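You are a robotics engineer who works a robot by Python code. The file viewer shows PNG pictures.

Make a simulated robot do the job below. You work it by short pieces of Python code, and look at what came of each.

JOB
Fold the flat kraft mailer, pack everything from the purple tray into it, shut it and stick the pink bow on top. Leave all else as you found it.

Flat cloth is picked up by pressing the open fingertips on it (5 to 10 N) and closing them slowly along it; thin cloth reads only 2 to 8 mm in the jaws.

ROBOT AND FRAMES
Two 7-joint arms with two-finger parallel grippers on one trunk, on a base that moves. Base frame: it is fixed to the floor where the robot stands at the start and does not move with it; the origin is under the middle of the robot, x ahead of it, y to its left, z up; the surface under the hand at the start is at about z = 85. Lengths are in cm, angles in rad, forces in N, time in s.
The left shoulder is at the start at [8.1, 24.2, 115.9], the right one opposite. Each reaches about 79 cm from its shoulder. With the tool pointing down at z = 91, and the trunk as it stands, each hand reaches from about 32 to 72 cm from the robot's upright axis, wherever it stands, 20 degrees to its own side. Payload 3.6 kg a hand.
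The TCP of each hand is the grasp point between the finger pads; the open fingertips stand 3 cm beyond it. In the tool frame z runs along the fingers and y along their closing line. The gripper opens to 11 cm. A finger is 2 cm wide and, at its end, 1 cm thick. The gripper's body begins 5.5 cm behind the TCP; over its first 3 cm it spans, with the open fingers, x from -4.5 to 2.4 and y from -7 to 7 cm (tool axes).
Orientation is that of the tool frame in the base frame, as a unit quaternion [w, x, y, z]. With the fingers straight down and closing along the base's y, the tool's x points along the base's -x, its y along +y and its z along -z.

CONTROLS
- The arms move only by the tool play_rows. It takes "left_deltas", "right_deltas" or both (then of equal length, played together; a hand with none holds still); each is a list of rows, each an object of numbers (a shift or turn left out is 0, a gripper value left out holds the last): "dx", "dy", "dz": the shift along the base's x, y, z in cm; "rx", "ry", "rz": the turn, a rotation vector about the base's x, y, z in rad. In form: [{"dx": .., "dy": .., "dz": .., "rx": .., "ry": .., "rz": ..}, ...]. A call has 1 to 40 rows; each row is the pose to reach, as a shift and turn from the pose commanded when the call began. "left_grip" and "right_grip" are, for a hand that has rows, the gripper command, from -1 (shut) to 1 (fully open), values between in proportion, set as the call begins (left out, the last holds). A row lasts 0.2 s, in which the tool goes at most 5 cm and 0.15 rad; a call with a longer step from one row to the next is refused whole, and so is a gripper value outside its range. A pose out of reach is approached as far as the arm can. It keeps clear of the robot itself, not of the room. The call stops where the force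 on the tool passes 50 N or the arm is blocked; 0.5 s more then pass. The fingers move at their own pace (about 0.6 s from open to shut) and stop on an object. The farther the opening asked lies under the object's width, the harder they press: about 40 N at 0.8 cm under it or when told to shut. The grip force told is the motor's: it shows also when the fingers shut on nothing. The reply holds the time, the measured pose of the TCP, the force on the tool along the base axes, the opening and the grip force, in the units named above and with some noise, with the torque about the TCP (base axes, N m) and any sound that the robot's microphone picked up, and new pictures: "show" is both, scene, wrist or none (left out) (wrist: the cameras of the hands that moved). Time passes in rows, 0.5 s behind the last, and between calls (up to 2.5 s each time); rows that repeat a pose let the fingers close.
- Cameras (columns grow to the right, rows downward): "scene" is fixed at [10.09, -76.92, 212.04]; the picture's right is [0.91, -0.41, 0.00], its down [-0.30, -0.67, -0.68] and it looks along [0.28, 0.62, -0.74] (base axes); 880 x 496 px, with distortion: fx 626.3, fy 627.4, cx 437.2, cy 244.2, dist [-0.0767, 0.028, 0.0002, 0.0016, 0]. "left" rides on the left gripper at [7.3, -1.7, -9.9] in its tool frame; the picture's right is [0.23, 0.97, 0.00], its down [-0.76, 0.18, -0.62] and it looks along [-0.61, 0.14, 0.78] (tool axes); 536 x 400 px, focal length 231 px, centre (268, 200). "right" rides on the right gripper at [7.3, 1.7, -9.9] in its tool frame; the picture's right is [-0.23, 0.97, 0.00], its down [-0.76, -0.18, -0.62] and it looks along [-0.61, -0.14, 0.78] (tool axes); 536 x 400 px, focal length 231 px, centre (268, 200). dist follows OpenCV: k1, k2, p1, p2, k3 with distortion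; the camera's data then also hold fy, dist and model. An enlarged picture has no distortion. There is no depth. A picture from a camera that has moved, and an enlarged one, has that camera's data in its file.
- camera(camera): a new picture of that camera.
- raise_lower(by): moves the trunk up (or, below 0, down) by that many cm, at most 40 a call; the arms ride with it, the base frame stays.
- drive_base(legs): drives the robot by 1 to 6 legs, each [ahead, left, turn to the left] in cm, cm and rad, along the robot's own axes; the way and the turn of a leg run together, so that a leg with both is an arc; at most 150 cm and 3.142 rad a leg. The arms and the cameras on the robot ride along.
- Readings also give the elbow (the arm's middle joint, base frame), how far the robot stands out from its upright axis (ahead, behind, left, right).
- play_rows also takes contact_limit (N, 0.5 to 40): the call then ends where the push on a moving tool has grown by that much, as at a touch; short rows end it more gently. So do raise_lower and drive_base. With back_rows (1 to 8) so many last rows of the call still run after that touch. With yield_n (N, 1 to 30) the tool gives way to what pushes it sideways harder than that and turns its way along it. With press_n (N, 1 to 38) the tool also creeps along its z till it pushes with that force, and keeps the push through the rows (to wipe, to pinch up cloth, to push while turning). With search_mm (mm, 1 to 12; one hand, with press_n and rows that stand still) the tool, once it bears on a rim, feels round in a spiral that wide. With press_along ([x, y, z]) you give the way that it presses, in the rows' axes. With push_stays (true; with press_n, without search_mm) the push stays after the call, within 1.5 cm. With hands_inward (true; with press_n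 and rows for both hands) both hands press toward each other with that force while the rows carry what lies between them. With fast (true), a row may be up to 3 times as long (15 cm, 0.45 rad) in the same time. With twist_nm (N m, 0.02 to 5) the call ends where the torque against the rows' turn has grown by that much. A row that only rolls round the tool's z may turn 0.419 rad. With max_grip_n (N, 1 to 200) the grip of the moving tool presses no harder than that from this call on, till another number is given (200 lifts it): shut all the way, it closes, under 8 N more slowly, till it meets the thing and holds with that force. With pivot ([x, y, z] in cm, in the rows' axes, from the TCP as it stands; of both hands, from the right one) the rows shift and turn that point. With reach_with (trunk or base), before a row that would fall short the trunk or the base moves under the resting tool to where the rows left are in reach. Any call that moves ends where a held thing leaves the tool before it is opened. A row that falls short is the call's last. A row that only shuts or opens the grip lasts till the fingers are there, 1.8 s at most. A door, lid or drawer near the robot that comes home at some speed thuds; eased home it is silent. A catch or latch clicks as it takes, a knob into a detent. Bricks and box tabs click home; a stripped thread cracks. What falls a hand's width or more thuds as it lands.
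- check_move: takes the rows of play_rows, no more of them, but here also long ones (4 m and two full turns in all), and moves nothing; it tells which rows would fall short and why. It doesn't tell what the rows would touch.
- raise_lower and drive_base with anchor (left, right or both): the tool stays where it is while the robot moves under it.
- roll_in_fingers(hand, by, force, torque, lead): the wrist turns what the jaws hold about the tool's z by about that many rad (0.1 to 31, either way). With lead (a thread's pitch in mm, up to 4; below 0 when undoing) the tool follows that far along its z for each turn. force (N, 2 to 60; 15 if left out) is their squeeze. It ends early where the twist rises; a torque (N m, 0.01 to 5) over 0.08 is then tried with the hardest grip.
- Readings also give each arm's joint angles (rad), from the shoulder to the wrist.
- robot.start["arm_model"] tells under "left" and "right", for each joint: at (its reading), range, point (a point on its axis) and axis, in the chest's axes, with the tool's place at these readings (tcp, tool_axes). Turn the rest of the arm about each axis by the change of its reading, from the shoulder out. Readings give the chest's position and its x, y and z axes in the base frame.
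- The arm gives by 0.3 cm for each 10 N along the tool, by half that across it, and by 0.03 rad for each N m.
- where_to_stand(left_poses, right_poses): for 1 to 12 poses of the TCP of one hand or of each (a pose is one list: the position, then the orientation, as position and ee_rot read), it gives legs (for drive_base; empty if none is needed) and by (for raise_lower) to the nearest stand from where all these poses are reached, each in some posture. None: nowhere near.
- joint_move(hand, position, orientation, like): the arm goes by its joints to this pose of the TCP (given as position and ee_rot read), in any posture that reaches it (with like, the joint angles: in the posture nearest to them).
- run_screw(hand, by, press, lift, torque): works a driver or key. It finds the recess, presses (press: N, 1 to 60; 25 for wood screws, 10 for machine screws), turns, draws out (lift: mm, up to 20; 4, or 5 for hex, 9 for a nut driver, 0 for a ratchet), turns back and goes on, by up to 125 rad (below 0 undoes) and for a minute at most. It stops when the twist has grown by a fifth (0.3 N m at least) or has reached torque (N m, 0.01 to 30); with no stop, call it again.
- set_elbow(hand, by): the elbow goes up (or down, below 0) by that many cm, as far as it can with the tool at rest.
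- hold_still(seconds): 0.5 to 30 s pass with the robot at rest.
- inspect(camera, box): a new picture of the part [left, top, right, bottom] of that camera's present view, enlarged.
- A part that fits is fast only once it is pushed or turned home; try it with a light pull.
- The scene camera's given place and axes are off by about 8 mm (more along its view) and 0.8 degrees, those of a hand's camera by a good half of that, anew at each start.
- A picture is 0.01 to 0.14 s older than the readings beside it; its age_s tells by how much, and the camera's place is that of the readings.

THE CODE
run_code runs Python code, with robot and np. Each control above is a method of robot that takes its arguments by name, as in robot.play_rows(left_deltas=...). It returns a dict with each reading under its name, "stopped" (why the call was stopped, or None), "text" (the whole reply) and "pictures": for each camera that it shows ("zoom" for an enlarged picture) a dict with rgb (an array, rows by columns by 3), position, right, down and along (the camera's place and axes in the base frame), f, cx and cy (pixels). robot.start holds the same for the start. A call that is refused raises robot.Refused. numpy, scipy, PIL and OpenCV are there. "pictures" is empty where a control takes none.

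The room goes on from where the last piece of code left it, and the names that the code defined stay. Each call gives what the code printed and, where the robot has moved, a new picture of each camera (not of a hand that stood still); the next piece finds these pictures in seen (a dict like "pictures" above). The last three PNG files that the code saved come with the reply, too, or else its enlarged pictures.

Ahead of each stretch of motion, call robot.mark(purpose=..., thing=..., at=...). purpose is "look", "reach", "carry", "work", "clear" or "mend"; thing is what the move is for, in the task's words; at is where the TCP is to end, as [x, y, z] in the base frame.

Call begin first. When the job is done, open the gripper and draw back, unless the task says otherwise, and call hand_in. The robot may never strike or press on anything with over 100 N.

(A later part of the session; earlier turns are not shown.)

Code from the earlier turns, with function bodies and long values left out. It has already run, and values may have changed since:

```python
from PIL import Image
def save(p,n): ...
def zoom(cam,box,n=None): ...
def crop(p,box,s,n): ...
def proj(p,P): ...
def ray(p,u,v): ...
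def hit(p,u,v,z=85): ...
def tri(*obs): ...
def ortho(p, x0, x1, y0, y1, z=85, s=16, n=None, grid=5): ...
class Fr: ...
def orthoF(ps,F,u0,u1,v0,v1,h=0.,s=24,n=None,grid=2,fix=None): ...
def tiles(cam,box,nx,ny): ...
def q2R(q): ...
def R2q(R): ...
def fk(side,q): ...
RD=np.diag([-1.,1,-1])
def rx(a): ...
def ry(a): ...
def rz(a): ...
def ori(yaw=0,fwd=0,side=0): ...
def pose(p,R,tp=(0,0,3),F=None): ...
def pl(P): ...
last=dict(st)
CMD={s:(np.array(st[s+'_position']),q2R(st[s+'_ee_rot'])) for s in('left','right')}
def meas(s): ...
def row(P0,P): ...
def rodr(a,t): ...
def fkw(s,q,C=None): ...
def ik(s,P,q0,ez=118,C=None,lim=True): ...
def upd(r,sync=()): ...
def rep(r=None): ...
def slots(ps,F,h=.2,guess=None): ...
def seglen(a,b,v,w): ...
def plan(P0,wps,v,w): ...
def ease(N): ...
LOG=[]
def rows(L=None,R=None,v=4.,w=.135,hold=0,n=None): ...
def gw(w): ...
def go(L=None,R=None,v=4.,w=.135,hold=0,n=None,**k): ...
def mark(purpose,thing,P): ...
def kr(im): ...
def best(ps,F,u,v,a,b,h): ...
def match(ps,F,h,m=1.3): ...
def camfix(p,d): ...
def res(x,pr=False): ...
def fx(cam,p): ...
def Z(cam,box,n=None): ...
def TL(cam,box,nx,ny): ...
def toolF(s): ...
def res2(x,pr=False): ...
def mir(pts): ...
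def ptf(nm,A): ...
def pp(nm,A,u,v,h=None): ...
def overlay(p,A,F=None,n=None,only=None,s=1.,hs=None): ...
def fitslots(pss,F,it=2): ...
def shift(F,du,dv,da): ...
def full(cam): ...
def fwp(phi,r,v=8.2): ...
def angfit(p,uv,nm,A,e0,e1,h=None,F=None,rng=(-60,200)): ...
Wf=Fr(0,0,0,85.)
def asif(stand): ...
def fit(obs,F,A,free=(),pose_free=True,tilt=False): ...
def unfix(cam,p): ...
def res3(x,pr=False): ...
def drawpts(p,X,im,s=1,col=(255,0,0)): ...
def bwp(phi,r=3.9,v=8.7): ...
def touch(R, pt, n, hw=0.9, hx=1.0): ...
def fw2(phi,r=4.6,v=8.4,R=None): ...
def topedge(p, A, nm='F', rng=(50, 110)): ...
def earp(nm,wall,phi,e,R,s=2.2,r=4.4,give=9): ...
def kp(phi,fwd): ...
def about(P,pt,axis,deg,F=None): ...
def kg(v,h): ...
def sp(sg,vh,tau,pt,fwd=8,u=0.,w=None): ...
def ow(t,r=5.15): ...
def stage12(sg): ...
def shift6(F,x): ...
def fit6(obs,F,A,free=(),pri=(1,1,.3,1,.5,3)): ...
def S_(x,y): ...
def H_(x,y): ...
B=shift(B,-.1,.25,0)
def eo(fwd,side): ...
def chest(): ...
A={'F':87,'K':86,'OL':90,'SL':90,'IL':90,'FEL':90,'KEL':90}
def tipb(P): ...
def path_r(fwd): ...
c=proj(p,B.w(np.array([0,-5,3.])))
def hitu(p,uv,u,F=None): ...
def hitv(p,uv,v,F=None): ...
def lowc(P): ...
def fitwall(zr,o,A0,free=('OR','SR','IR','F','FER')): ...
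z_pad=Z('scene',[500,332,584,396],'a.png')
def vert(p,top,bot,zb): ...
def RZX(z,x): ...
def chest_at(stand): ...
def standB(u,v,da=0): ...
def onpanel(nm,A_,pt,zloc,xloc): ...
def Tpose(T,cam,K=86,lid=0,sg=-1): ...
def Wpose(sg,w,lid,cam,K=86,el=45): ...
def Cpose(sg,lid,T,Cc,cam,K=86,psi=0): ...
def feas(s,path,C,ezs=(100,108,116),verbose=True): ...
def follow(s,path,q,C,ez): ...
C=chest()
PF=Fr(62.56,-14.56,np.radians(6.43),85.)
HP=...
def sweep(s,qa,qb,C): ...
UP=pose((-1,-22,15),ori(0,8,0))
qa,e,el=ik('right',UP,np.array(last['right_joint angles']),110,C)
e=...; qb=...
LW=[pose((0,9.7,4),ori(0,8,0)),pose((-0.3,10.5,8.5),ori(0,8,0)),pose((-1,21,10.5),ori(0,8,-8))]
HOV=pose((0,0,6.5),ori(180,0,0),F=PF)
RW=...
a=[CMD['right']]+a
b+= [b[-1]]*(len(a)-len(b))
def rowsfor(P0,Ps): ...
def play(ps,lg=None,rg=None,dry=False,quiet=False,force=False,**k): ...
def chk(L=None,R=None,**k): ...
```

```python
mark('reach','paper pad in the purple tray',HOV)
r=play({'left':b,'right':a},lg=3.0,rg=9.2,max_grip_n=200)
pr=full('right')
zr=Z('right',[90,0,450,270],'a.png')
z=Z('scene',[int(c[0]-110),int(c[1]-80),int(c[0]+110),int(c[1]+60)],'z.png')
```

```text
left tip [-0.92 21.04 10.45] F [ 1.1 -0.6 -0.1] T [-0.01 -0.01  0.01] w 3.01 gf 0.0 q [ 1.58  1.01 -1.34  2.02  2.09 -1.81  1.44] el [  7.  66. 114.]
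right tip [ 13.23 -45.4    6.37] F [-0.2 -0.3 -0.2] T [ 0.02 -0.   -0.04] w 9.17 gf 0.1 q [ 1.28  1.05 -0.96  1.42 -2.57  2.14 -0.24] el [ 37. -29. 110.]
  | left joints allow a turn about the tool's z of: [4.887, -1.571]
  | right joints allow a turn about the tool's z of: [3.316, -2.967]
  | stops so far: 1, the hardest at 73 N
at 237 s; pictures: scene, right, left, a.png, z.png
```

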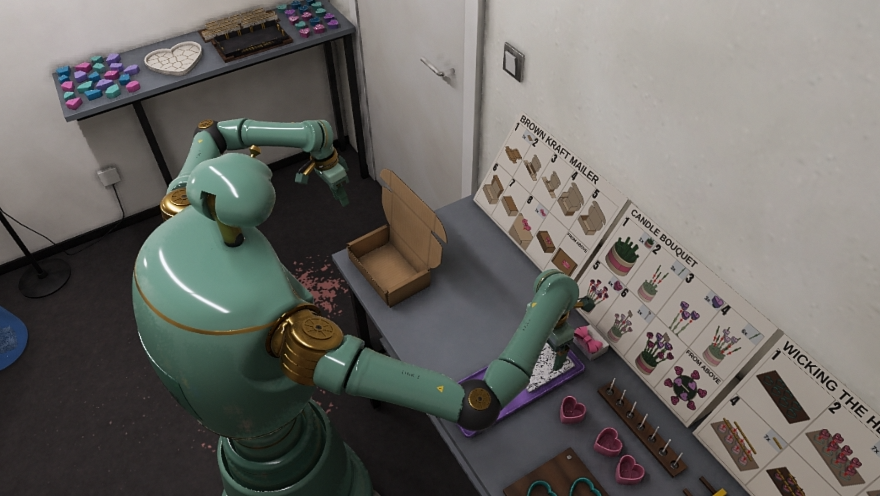

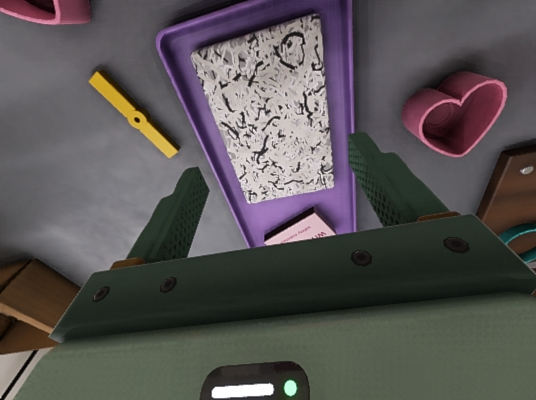

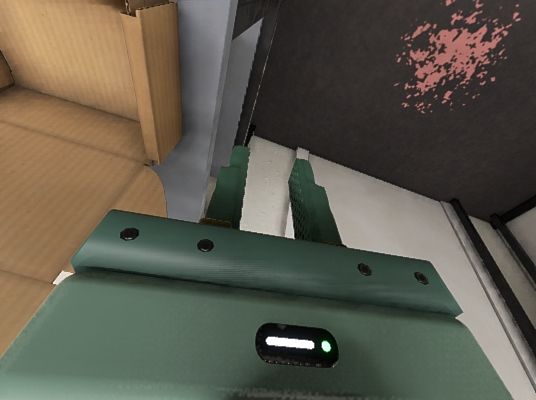

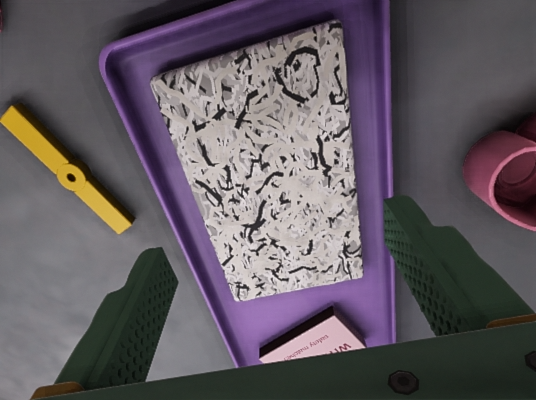

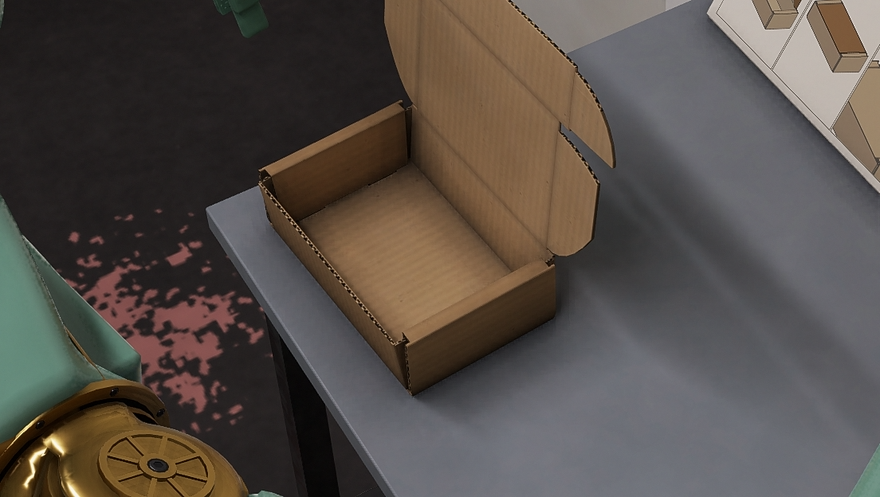

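```python
for a_,b_ in(((150,79),(521,53)),((342,18),(697,251)),((362,278),(333,452)),((236,302),(172,243))):
    X,e=tri((zr,*a_),(z_pad,*b_)); print(PF.l(X).round(2),np.round(e,2),PF.l(hit(zr,*a_,86.3)).round(2))
im=orthoF(zr,PF,-9,10,-8,8,h=1.3,s=40,n='a.png',grid=1)
im=orthoF(z_pad,PF,-9,10,-8,8,h=1.3,s=40,n='b.png',grid=1)
```

```text
[6.63 4.42 1.14] [0.16 0.16] [6.58 4.53 1.3 ]
[ 6.78 -4.15  1.1 ] [0.08 0.08] [ 6.73 -4.06  1.3 ]
[-6.7  -4.11  1.17] [0.03 0.03] [-6.61 -4.06  1.3 ]
[-6.7   4.29  1.2 ] [0.13 0.13] [-6.67  4.39  1.3 ]
at 237 s; pictures: a.png, b.png
```

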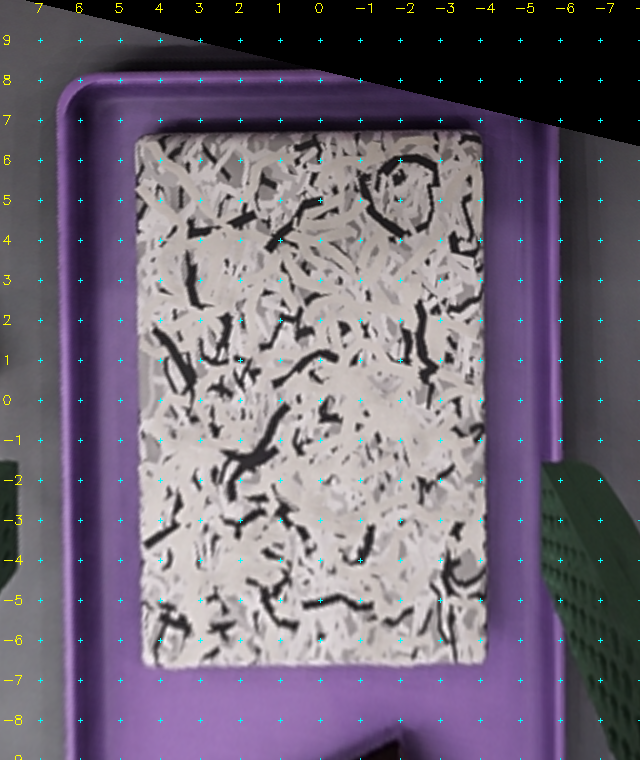

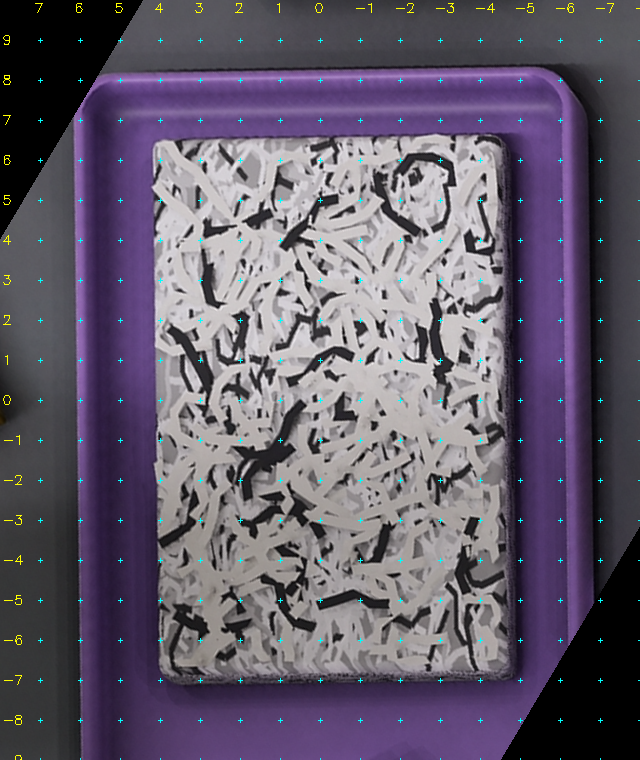

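```python
G=pose((0,.12,.55),ori(179.7,0,0),F=PF)
mark('reach','paper pad in the purple tray',G)
r=go(R=[pose((0,.12,2.2),ori(179.7,0,0),F=PF),G],v=1.2,contact_limit=6)
print(PF.l(meas('right')[0]).round(2))
zr=Z('right',[90,0,450,270],'a.png')
if not r['stopped']:
    r=play({'right':[CMD['right']]*2},rg=0,max_grip_n=15)
```

```text
STOPPED: stopped in row 7 (right hand): the force on the tool changed by as much as was asked; the commanded pose now lies on the row's line, as far along as the tool got
left tip [-0.94 21.05 10.45] F [-0.6  0.2  0.1] T [-0.02  0.01  0.  ] w 3.01 gf 0.0 q [ 1.58  1.01 -1.34  2.02  2.09 -1.81  1.44] el [  7.  66. 114.]
right tip [ 13.39 -45.39   1.25] F [ 0.9 -0.1  3.1] T [-0.12  0.01 -0.02] w 9.17 gf 0.1 q [ 1.16  1.02 -0.94  1.39 -2.55  2.   -0.17] el [ 37. -28. 107.]
  | right joints allow a turn about the tool's z of: [3.316, -2.967]
  | stops so far: 1, the hardest at 73 N
  | stopped in row 7 (right hand): the force on the tool changed by as much as was asked; the commanded pose now lies on the row's line, as far along as the tool got
[0.1  0.25 4.25]
at 240 s; pictures: scene, right, a.png
```

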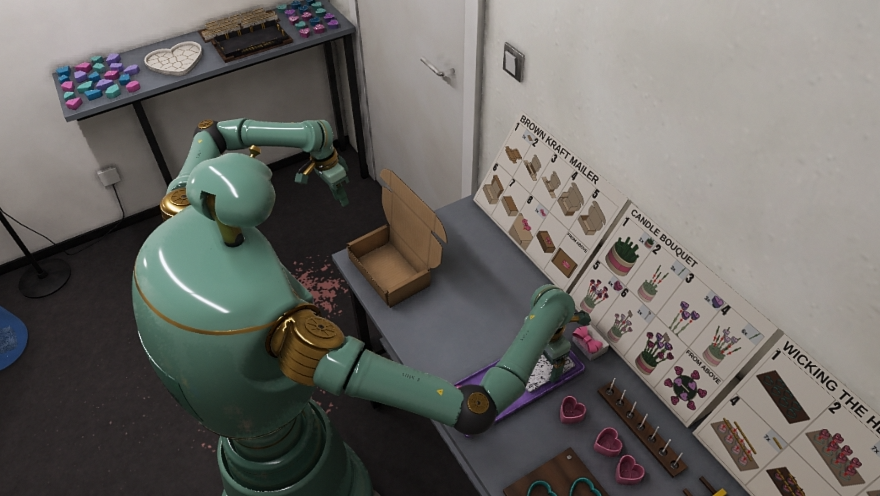

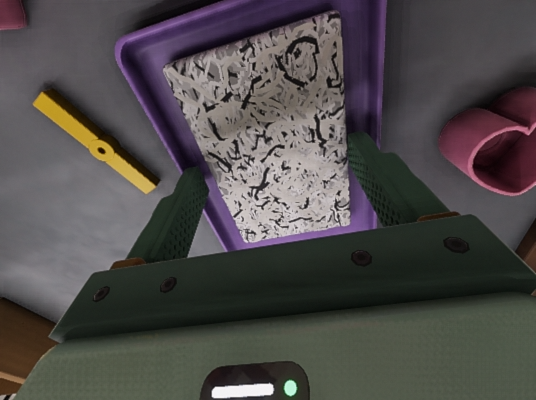

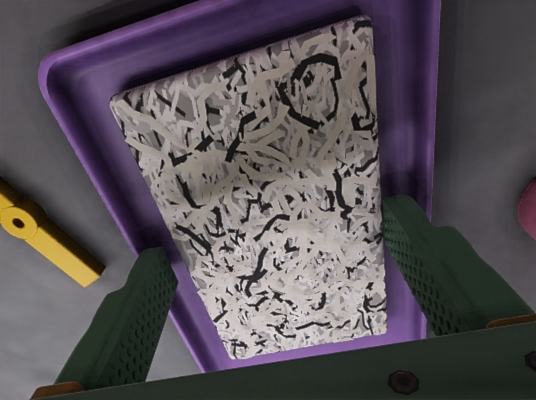

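```python
im=orthoF(zr,PF,-4,5,-7,7,h=1.25,s=60,n='a.png',grid=1)
```

```text
at 240 s; pictures: a.png
```

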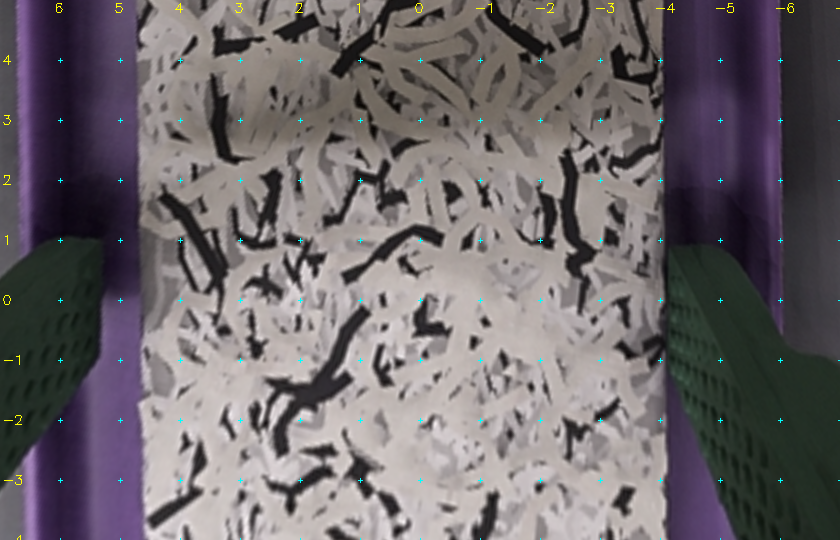

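```python
G=pose((0,-.12,.55),ori(179.7,0,0),F=PF)
mark('reach','paper pad in the purple tray',G)
r=go(R=[pose((0,-.12,1.45),ori(179.7,0,0),F=PF),G],v=.4,contact_limit=6)
print(PF.l(meas('right')[0]).round(2))
if not r['stopped']:
    r=play({'right':[CMD['right']]*2},rg=0,max_grip_n=15)
zr=Z('right',[90,0,450,270],'a.png')
```

```text
left tip [-0.93 21.04 10.46] F [0.3 0.  0.1] T [0.01 0.02 0.02] w 3.01 gf 0.1 q [ 1.58  1.01 -1.34  2.02  2.09 -1.81  1.44] el [  8.  66. 114.]
right tip [ 13.17 -45.74   0.46] F [-0.2 -0.6  0.4] T [ 0.    0.01 -0.01] w 9.17 gf 0.0 q [ 1.13  1.02 -0.93  1.38 -2.53  1.97 -0.17] el [ 37. -28. 107.]
  | right joints allow a turn about the tool's z of: [3.316, -2.967]
  | stops so far: 1, the hardest at 73 N
[-0.1  -0.13  3.46]
left tip [-0.93 21.04 10.45] F [ 0.3  0.4 -0.2] T [0.   0.   0.01] w 3.01 gf 0.0 q [ 1.58  1.01 -1.34  2.02  2.09 -1.81  1.44] el [  8.  66. 114.]
right tip [ 13.15 -45.72   0.5 ] F [1.  0.5 1.7] T [-0.01 -0.07 -0.02] w 8.73 gf 11.8 q [ 1.14  1.02 -0.93  1.38 -2.53  1.97 -0.17] el [ 37. -28. 107.]
  | right joints allow a turn about the tool's z of: [3.316, -2.967]
  | stops so far: 1, the hardest at 73 N
at 242 s; pictures: scene, right, a.png
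```

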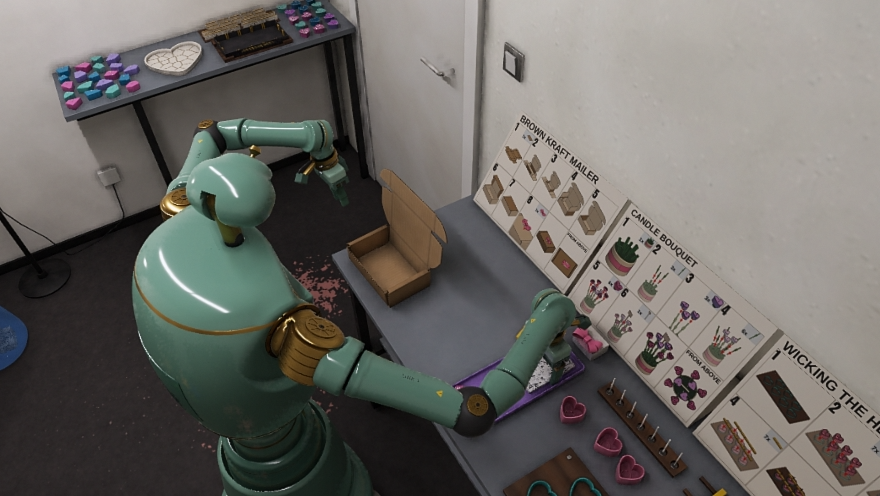

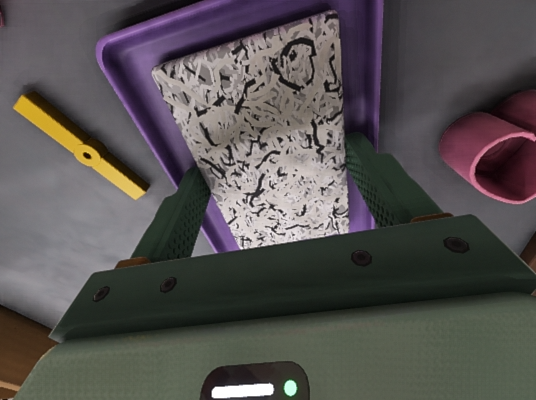

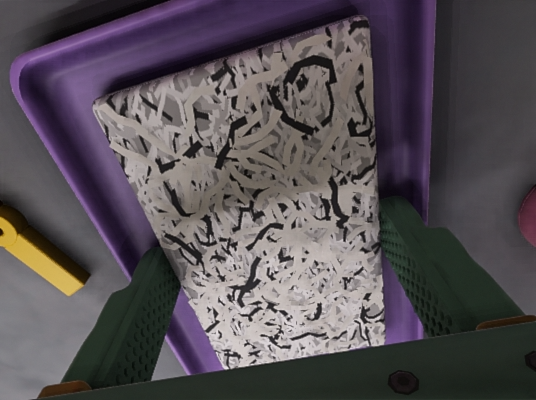

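```python
zs=Z('scene',[int(c[0]-62),int(c[1]-62),int(c[0]+62),int(c[1]+40)])
A.update(F=84,K=84,OR=90,SR=90,IR=90,FER=90,KER=90)
overlay(zs,A,n='a.png',only=['F','K','base','OR','OL','SL','SR','lid','WR','WL'],hs=((0,(0,255,255)),))
Image.fromarray(zs['rgb']).save('b.png')
```

```text
at 242 s; pictures: a.png, b.png
```

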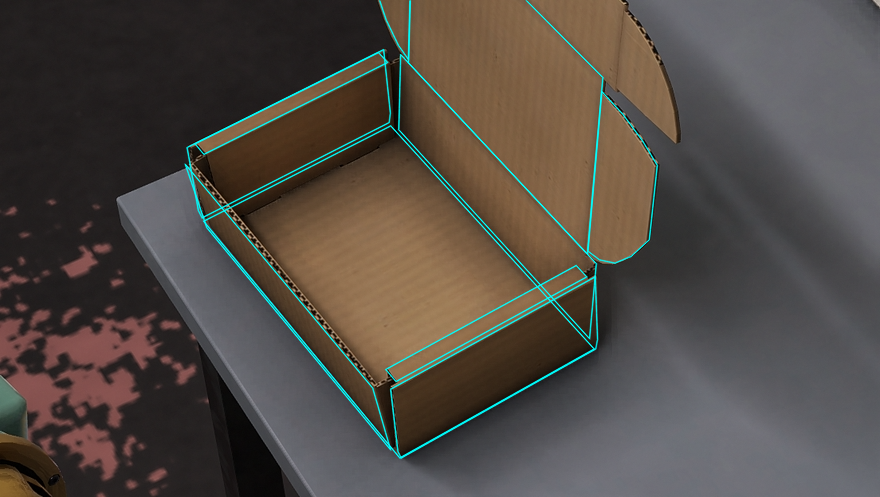

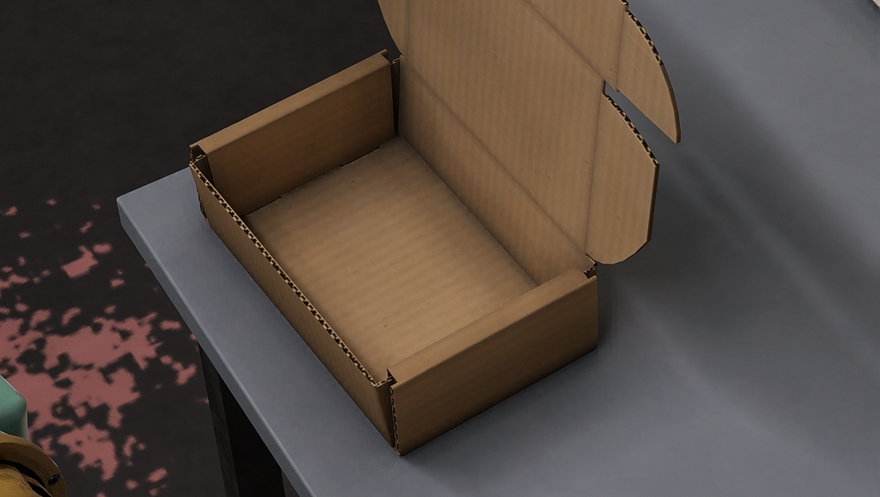

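```python
RB=ori(-90,0,0)
PL=pose((-.2,0,.62),RB)
W=[pose((0,-.12,3),ori(179.7,0,0),F=PF),pose((11,-42,7.5),ori(-175,0,0)),pose((4,-29,9.5),ori(-125,0,0)),pose((-1,-15,9.5),ori(-93,0,0)),pose((-.8,-4,9.0),RB),pose((-.4,-.5,7.8),RB),pose((-.3,0,5.5),RB),pose((-.2,0,2.2),RB)]
print(chk(R=W+[PL]))
mark('carry','paper pad into the mailer',PL)
r=go(R=W,v=3.2,w=.13)
zr=Z('right',[60,0,480,315],'a.png')
zs=Z('scene',[int(c[0]-62),int(c[1]-62),int(c[0]+62),int(c[1]+40)],'b.png')
```

```text
every row is in reach
left tip [-0.92 21.05 10.45] F [-0.3 -0.4  0.2] T [-0.01  0.02  0.03] w 3.01 gf 0.1 q [ 1.58  1.01 -1.34  2.02  2.09 -1.81  1.44] el [  8.  66. 114.]
right tip [-0.35 -0.1   2.07] F [-0.1 -0.5 -0.3] T [-0.01 -0.04  0.02] w 8.73 gf 12.3 q [ 1.47  0.15 -1.46  1.59 -2.5   2.01 -0.7 ] el [ 42.  -1. 108.]
  | right joints allow a turn about the tool's z of: [3.84, -2.618]
  | stops so far: 1, the hardest at 73 N
at 248 s; pictures: scene, right, a.png, b.png
```

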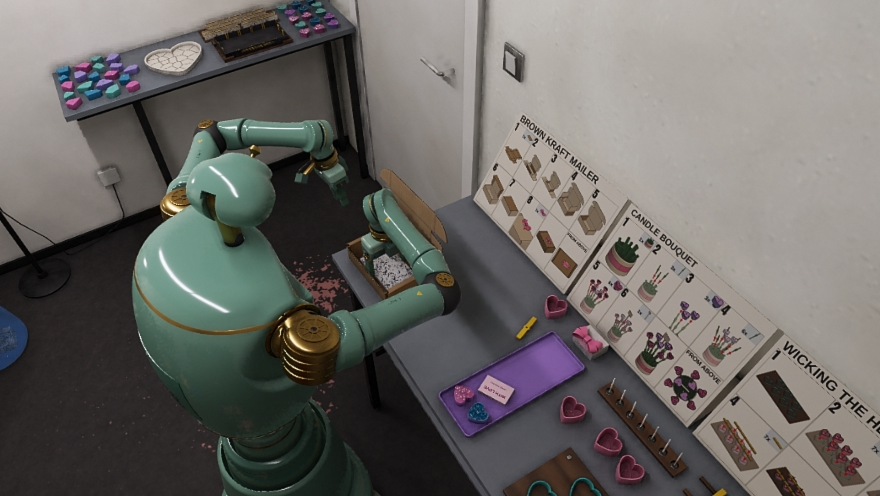

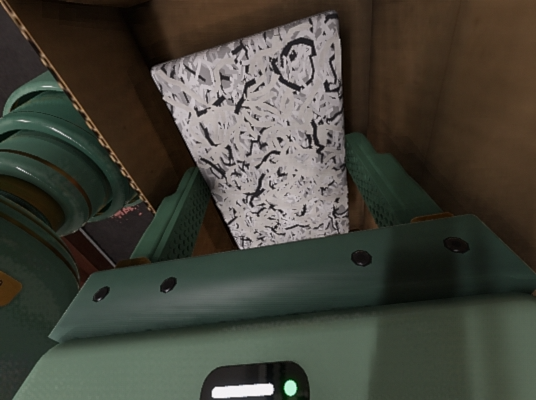

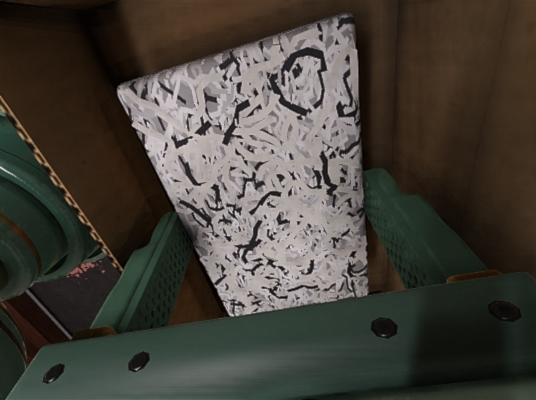

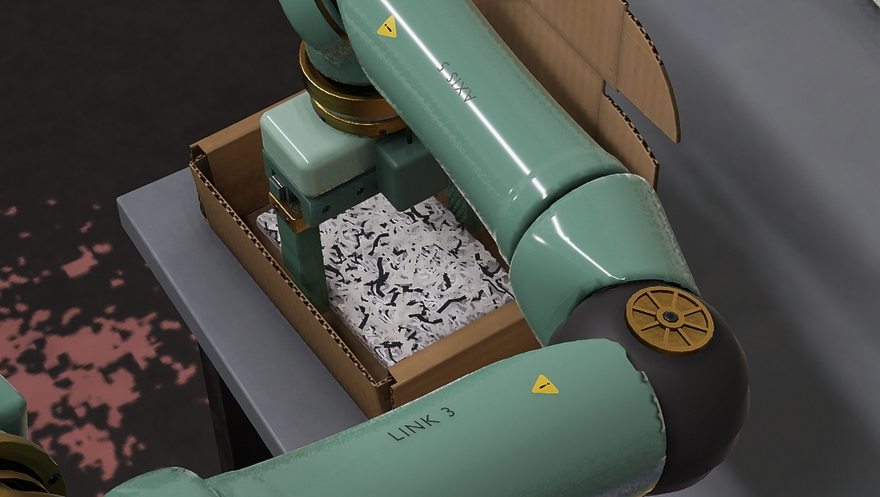

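```python
r=go(R=[pose((-.1,0,.5),RB)],v=.5,contact_limit=4)
z_sm=Z('scene',[440,370,524,430])
im=orthoF(z_sm,Wf,38,55,-24,-9,h=2.0,s=45,n='a.png',grid=1)
im=orthoF(z_sm,Wf,38,55,-24,-9,h=1.35,s=45,n='b.png',grid=1)
```

```text
left tip [-0.9  21.06 10.47] F [ 0.  -0.8  0.1] T [ 0.03 -0.02 -0.02] w 3.01 gf 0.1 q [ 1.58  1.01 -1.35  2.02  2.08 -1.8   1.44] el [  8.  66. 114.]
right tip [-0.19 -0.04  0.54] F [ 0.5 -0.6 -1. ] T [0.   0.02 0.03] w 8.73 gf 11.9 q [ 1.46  0.15 -1.51  1.57 -2.47  1.94 -0.66] el [ 43.  -1. 108.]
  | right joints allow a turn about the tool's z of: [3.84, -2.618]
  | stops so far: 1, the hardest at 73 N
at 249 s; pictures: scene, right, a.png, b.png
```

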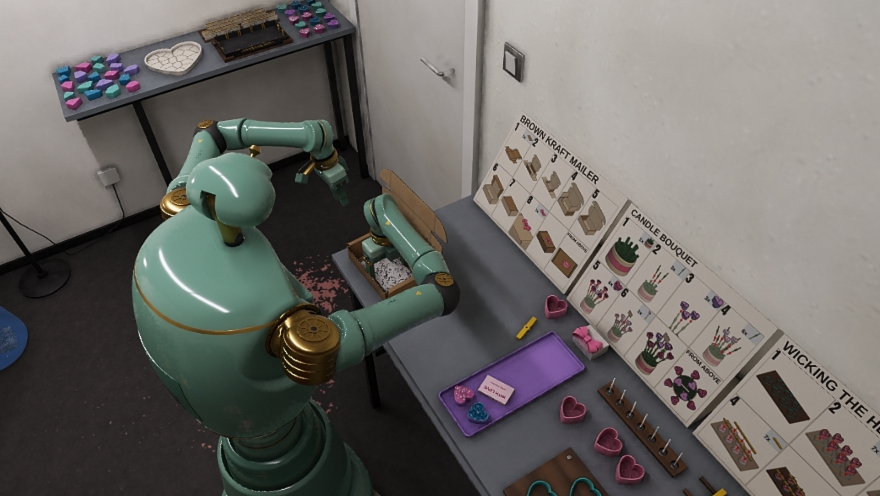

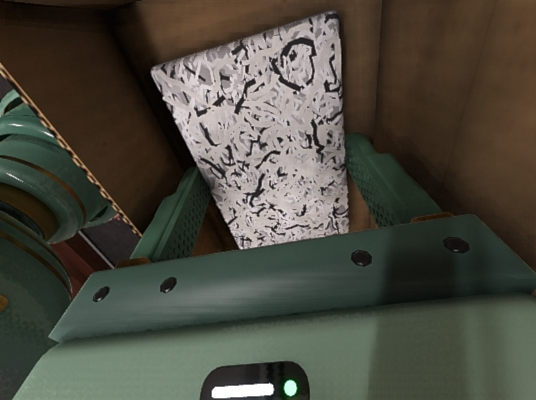

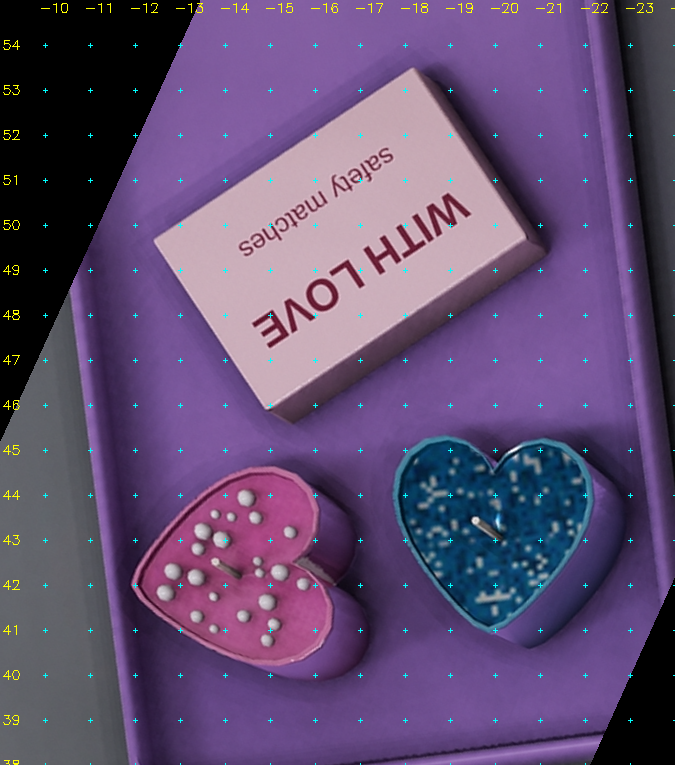

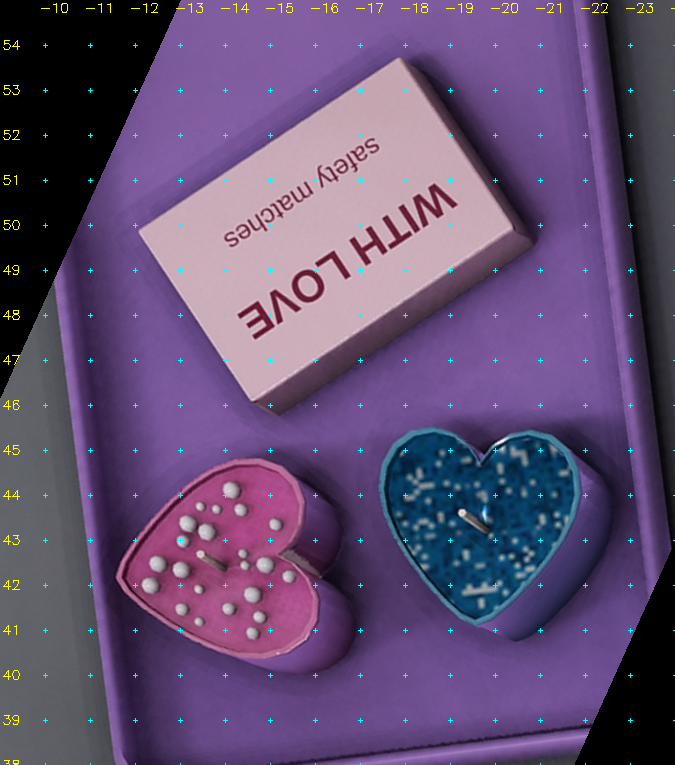

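```python
def ot(yaw,fwd=0): return rz(yaw)@ry(-fwd)@RD
def wp(x,y,h,yaw,fwd=0): return pose((x,y,h),ot(yaw,fwd),F=Wf)
MB=(49.88,-16.26); yM=33.6-90
HM=wp(*MB,5.5,yM)
W=[pose((-.2,0,3),RB),pose((-.5,-.5,7.8),RB),pose((-1,-6,9.5),RB),pose((-1,-25,9.5),ori(-78,0,0)),wp(MB[0]-.3,MB[1]+2.5,7.2,yM),HM]
mark('reach','matchbox in the purple tray',HM)
a=[CMD['right']]+rows(R=W,v=4.2)['right']
r=play({'right':a},rg=9.35)
zr=Z('right',[90,0,450,270])
im=orthoF(zr,Wf,38,55,-24,-9,h=1.4,s=45,n='a.png',grid=1)
zs=Z('scene',[int(c[0]-62),int(c[1]-62),int(c[0]+62),int(c[1]+40)],'b.png')
```

```text
left tip [-0.92 21.04 10.45] F [-0.2 -0.7  0.3] T [ 0.02 -0.02 -0.01] w 3.01 gf 0.0 q [ 1.58  1.01 -1.35  2.02  2.08 -1.8   1.44] el [  8.  66. 114.]
right tip [  0.37 -44.87   5.47] F [ 0.6 -0.5 -0.3] T [-0.    0.03 -0.05] w 9.38 gf 0.1 q [ 1.59  1.46 -1.53  2.   -2.18  1.78 -1.84] el [ 29. -37. 115.]
  | right joints allow a turn about the tool's z of: [4.887, -1.047]
  | stops so far: 1, the hardest at 73 N
at 253 s; pictures: scene, right, a.png, b.png
```

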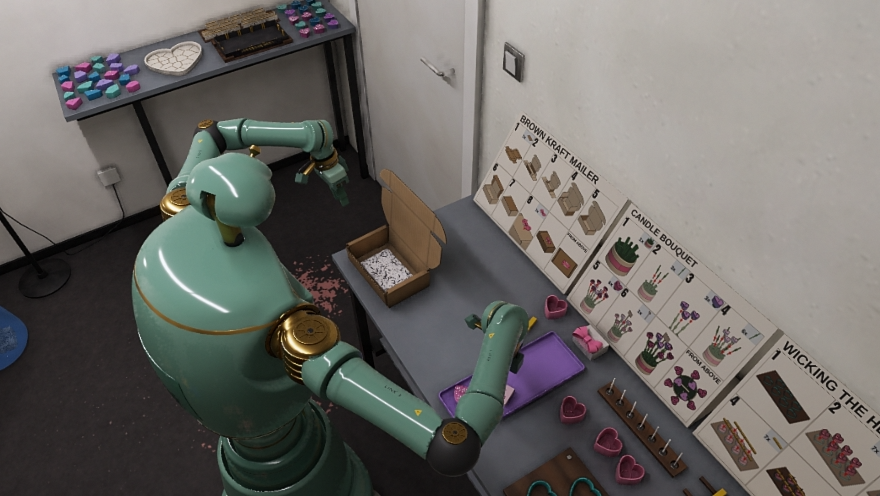

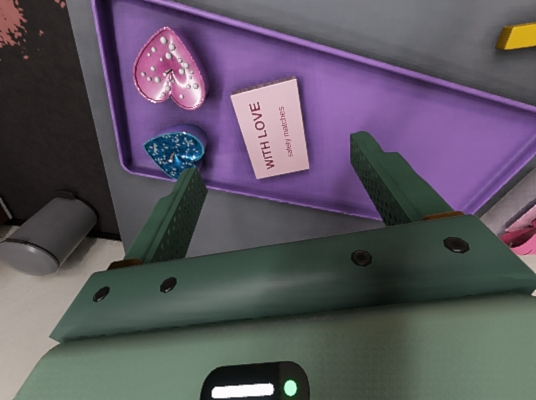

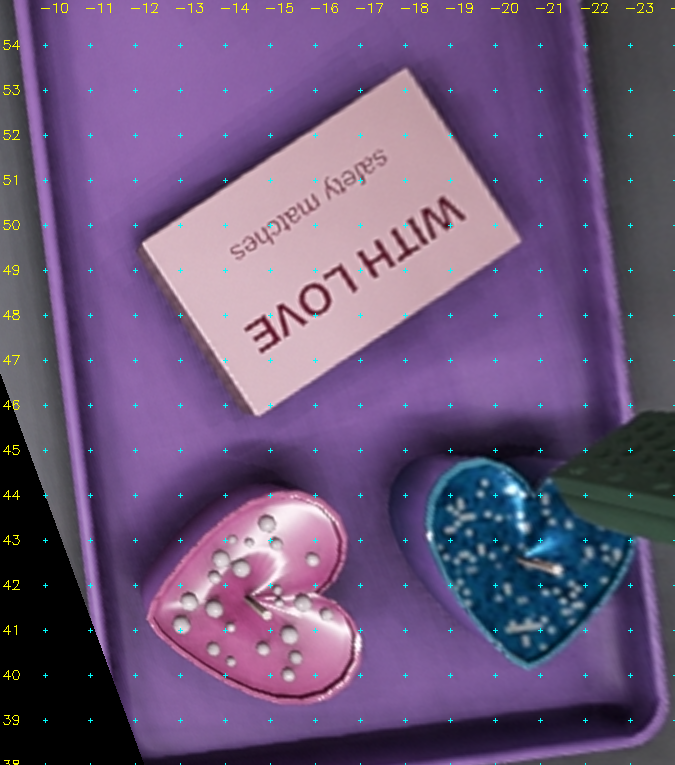

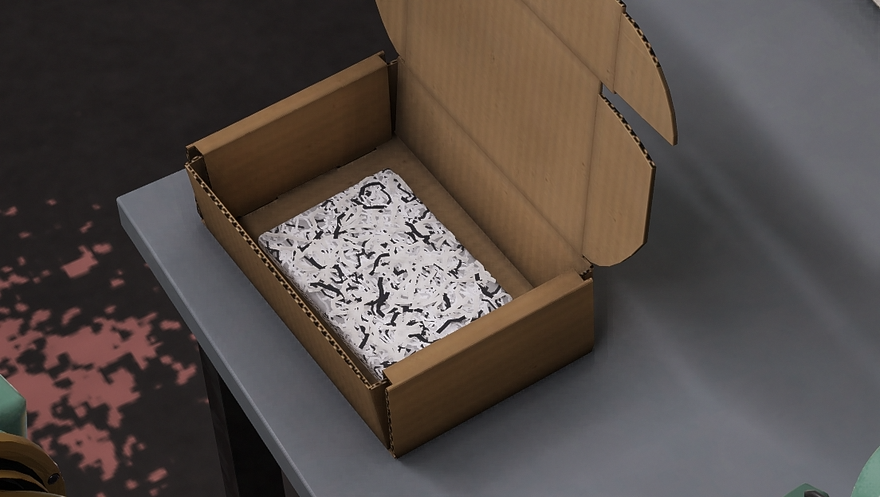

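```python
B=shift(B,-.2,0,0)
G=wp(*MB,.6,yM)
mark('reach','matchbox in the purple tray',G)
r=go(R=[G],v=1.3,rg=5.9,contact_limit=6)
if not r['stopped']:
    r=play({'right':[CMD['right']]},rg=0,max_grip_n=10)
    print(r['right_grip_width'])
    if 4.2<r['right_grip_width']<4.9:
        R0=ori(0,0,0); PL=pose((0,4.0,1.55),R0)
        W=[wp(*MB,3,yM),wp(MB[0]-.5,MB[1]+4,7.5,yM+5),pose((-1.5,-22,9.5),ori(-25,0,0)),pose((-1,-6,9),R0),pose((-.3,2.5,7.5),R0),pose((0,4,4.5),R0),pose((0,4,2.6),R0)]
        mark('carry','matchbox into the mailer',PL)
        r=go(R=W,v=3.8,w=.13)
        r=go(R=[PL],v=.45,contact_limit=3)
zs=Z('scene',[int(c[0]-62),int(c[1]-62),int(c[0]+62),int(c[1]+40)],'b.png')
```

```text
left tip [-0.73 21.03 10.46] F [ 0.4 -0.1 -0.5] T [ 0.01  0.02 -0.01] w 3.01 gf 0.1 q [ 1.58  1.01 -1.35  2.02  2.08 -1.8   1.44] el [  8.  66. 114.]
right tip [  0.55 -44.82   0.36] F [ 0.7  0.1 -1.1] T [-0.    0.03  0.01] w 6.11 gf 0.0 q [ 1.48  1.43 -1.58  1.97 -2.19  1.62 -1.75] el [ 30. -36. 114.]
  | right joints allow a turn about the tool's z of: [4.712, -1.222]
  | stops so far: 1, the hardest at 73 N
left tip [-0.74 21.04 10.45] F [0.3 0.4 0.5] T [-0.01  0.02 -0.02] w 3.01 gf 0.0 q [ 1.58  1.01 -1.35  2.02  2.08 -1.8   1.44] el [  8.  66. 114.]
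right tip [  0.54 -44.79   0.41] F [1.2 0.1 0.9] T [ 0.06 -0.05 -0.06] w 4.55 gf 9.6 q [ 1.48  1.44 -1.57  1.97 -2.18  1.61 -1.75] el [ 30. -36. 114.]
  | right joints allow a turn about the tool's z of: [4.712, -1.222]
  | stops so far: 1, the hardest at 73 N
4.55
left tip [-0.72 21.06 10.44] F [ 0.1  0.1 -0.3] T [-0.01  0.01 -0.01] w 3.01 gf 0.0 q [ 1.58  1.01 -1.34  2.02  2.09 -1.81  1.44] el [  7.  66. 114.]
right tip [-0.12  4.23  2.31] F [-0.4  0.1  0. ] T [-0.02  0.    0.  ] w 4.55 gf 9.0 q [ 1.63  0.01 -1.65  1.44 -2.23  1.79 -2.13] el [ 42.   3. 112.]
  | right joints allow a turn about the tool's z of: [5.411, -0.873]
  | stops so far: 1, the hardest at 73 N
left tip [-0.72 21.05 10.45] F [-1.  -0.3 -0.3] T [-0.01  0.05  0.03] w 3.01 gf 0.0 q [ 1.58  1.01 -1.34  2.02  2.09 -1.81  1.44] el [  7.  66. 114.]
right tip [-0.    4.03  1.36] F [-0.3  0.2  0. ] T [0.03 0.03 0.02] w 4.55 gf 9.4 q [ 1.61  0.02 -1.66  1.44 -2.24  1.77 -2.13] el [ 42.   3. 112.]
  | right joints allow a turn about the tool's z of: [5.411, -0.873]
  | stops so far: 1, the hardest at 73 N
at 263 s; pictures: scene, right, b.png
```

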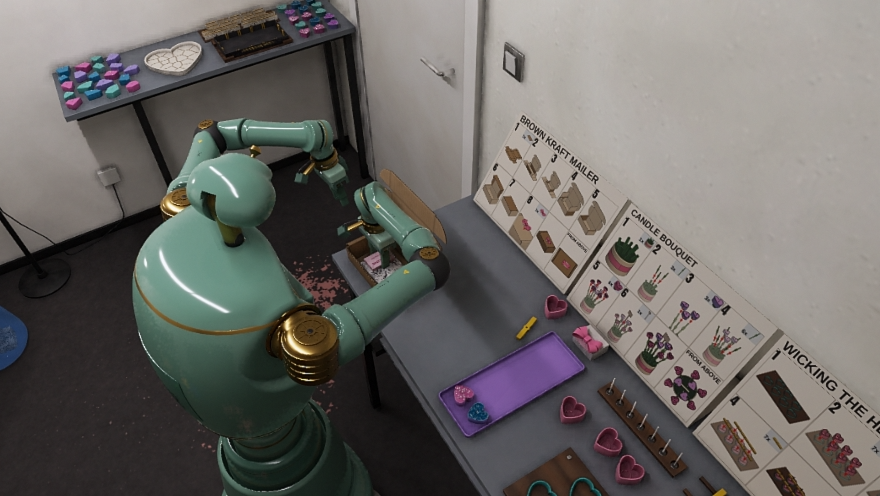

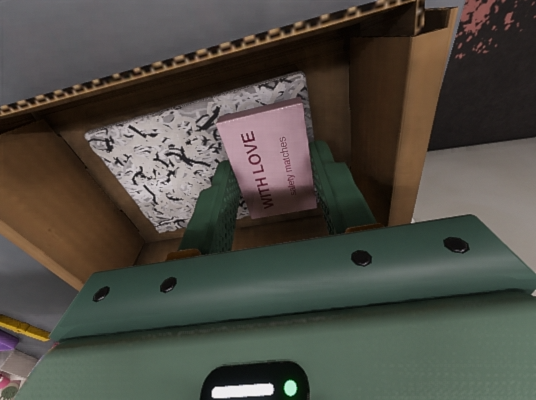

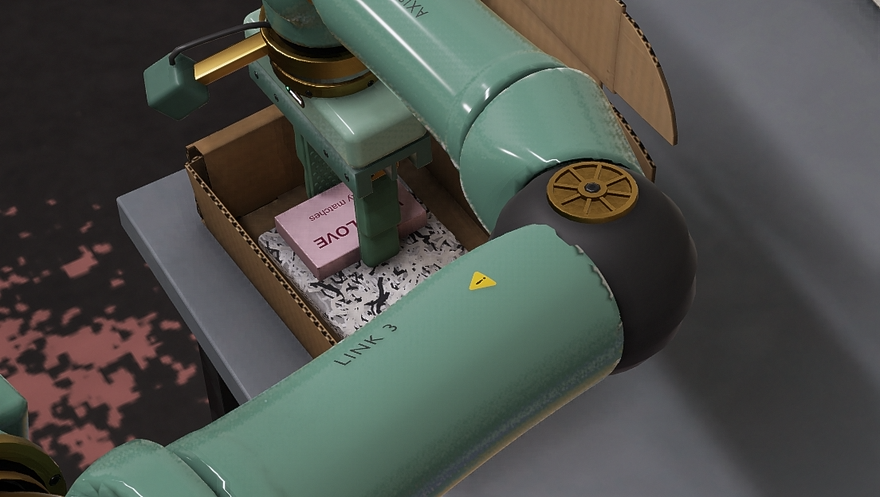

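```python
PK=(42.3,-14.95); yP=-81.3
HP_=wp(*PK,5.5,yP)
W=[pose((0,4,4),R0),pose((-.3,2.5,7.8),R0),pose((-1,-5,9.5),ori(-5,0,0)),pose((-3,-24,9.5),ori(-55,0,0)),wp(PK[0],PK[1]+2.5,7.2,yP+4),HP_]
mark('reach','pink heart candle in the purple tray',HP_)
a=[CMD['right']]+rows(R=W,v=4.2,w=.145)['right']
r=play({'right':a},rg=5.4)
zr=Z('right',[90,0,450,270])
im=orthoF(zr,Wf,36,49,-25,-9,h=2.35,s=45,n='a.png',grid=1)
zs=Z('scene',[int(c[0]-62),int(c[1]-62),int(c[0]+62),int(c[1]+40)],'b.png')
```

```text
left tip [-0.72 21.04 10.45] F [-0.4 -0.7  0.2] T [0.03 0.01 0.03] w 3.01 gf 0.1 q [ 1.58  1.01 -1.35  2.02  2.08 -1.81  1.44] el [  8.  66. 114.]
right tip [ -6.48 -42.06   5.31] F [-0.3  0.3  0.4] T [ 0.01 -0.    0.02] w 5.46 gf 0.0 q [ 1.45  1.6  -1.43  2.31 -2.2   1.76 -1.22] el [ 26. -38. 116.]
  | right joints allow a turn about the tool's z of: [4.189, -1.745]
  | stops so far: 1, the hardest at 73 N
at 267 s; pictures: scene, right, a.png, b.png
```

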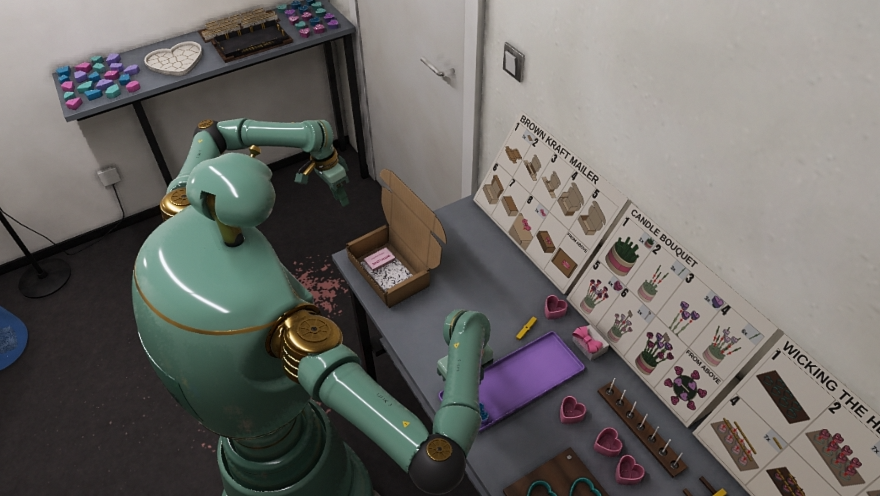

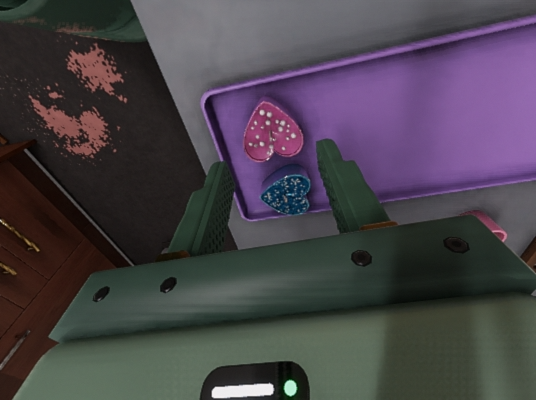

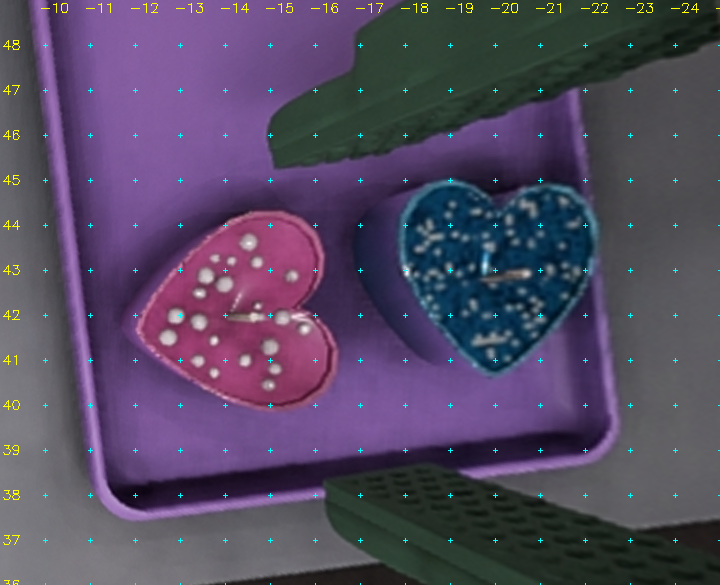

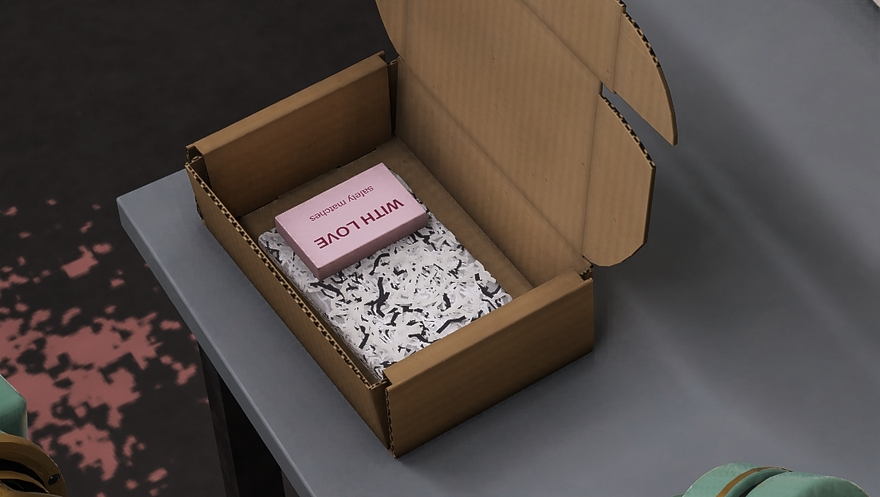

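```python
G=wp(PK[0]+.03,PK[1],.85,yP)
mark('reach','pink heart candle in the purple tray',G)
r=go(R=[G],v=1.3,contact_limit=5,quiet=True); print(r['stopped'])
if not r['stopped']:
    r=play({'right':[CMD['right']]},rg=0,max_grip_n=8)
    h0=tipb(meas('right'))[2]
    if 4.0<r['right_grip_width']<4.7:
        PL=pose((-.15,-1.6,h0+1.05),RB)
        W=[wp(*PK,3,yP),wp(PK[0],PK[1]+4,7.5,yP),pose((-2.5,-22,9.8),RB),pose((-1,-9,9.5),RB),pose((-.4,-2.8,7.5),RB),pose((-.2,-1.6,4.8),RB),pose((-.15,-1.6,h0+2.1),RB)]
        mark('carry','pink heart candle into the mailer',PL)
        r=go(R=W,v=3.8,w=.13,quiet=True)
        r=go(R=[PL],v=.45,contact_limit=3)
zs=Z('scene',[int(c[0]-62),int(c[1]-62),int(c[0]+62),int(c[1]+40)],'b.png')
```

```text
None
left tip [-0.73 21.03 10.46] F [-0.2  0.4  0. ] T [0.   0.02 0.02] w 3.01 gf 0.0 q [ 1.58  1.01 -1.35  2.02  2.08 -1.81  1.44] el [  8.  66. 114.]
right tip [ -6.6  -41.93   0.71] F [-0.9  0.1  1.6] T [-0.03 -0.05  0.01] w 4.26 gf 9.3 q [ 1.35  1.56 -1.5   2.27 -2.25  1.59 -1.13] el [ 26. -38. 115.]
  | right joints allow a turn about the tool's z of: [4.014, -1.745]
  | stops so far: 1, the hardest at 73 N
left tip [-0.72 21.05 10.45] F [-1.3  0.3  0.8] T [0.03 0.01 0.  ] w 3.01 gf 0.0 q [ 1.58  1.01 -1.34  2.02  2.09 -1.81  1.44] el [  8.  66. 114.]
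right tip [-0.18 -1.57  1.57] F [-0.4 -0.1 -0.3] T [-0.01 -0.02  0.  ] w 4.26 gf 10.3 q [ 1.48  0.2  -1.5   1.64 -2.46  1.96 -0.65] el [ 43.  -3. 108.]
  | right joints allow a turn about the tool's z of: [3.84, -2.618]
  | stops so far: 1, the hardest at 73 N
at 275 s; pictures: scene, right, b.png
```

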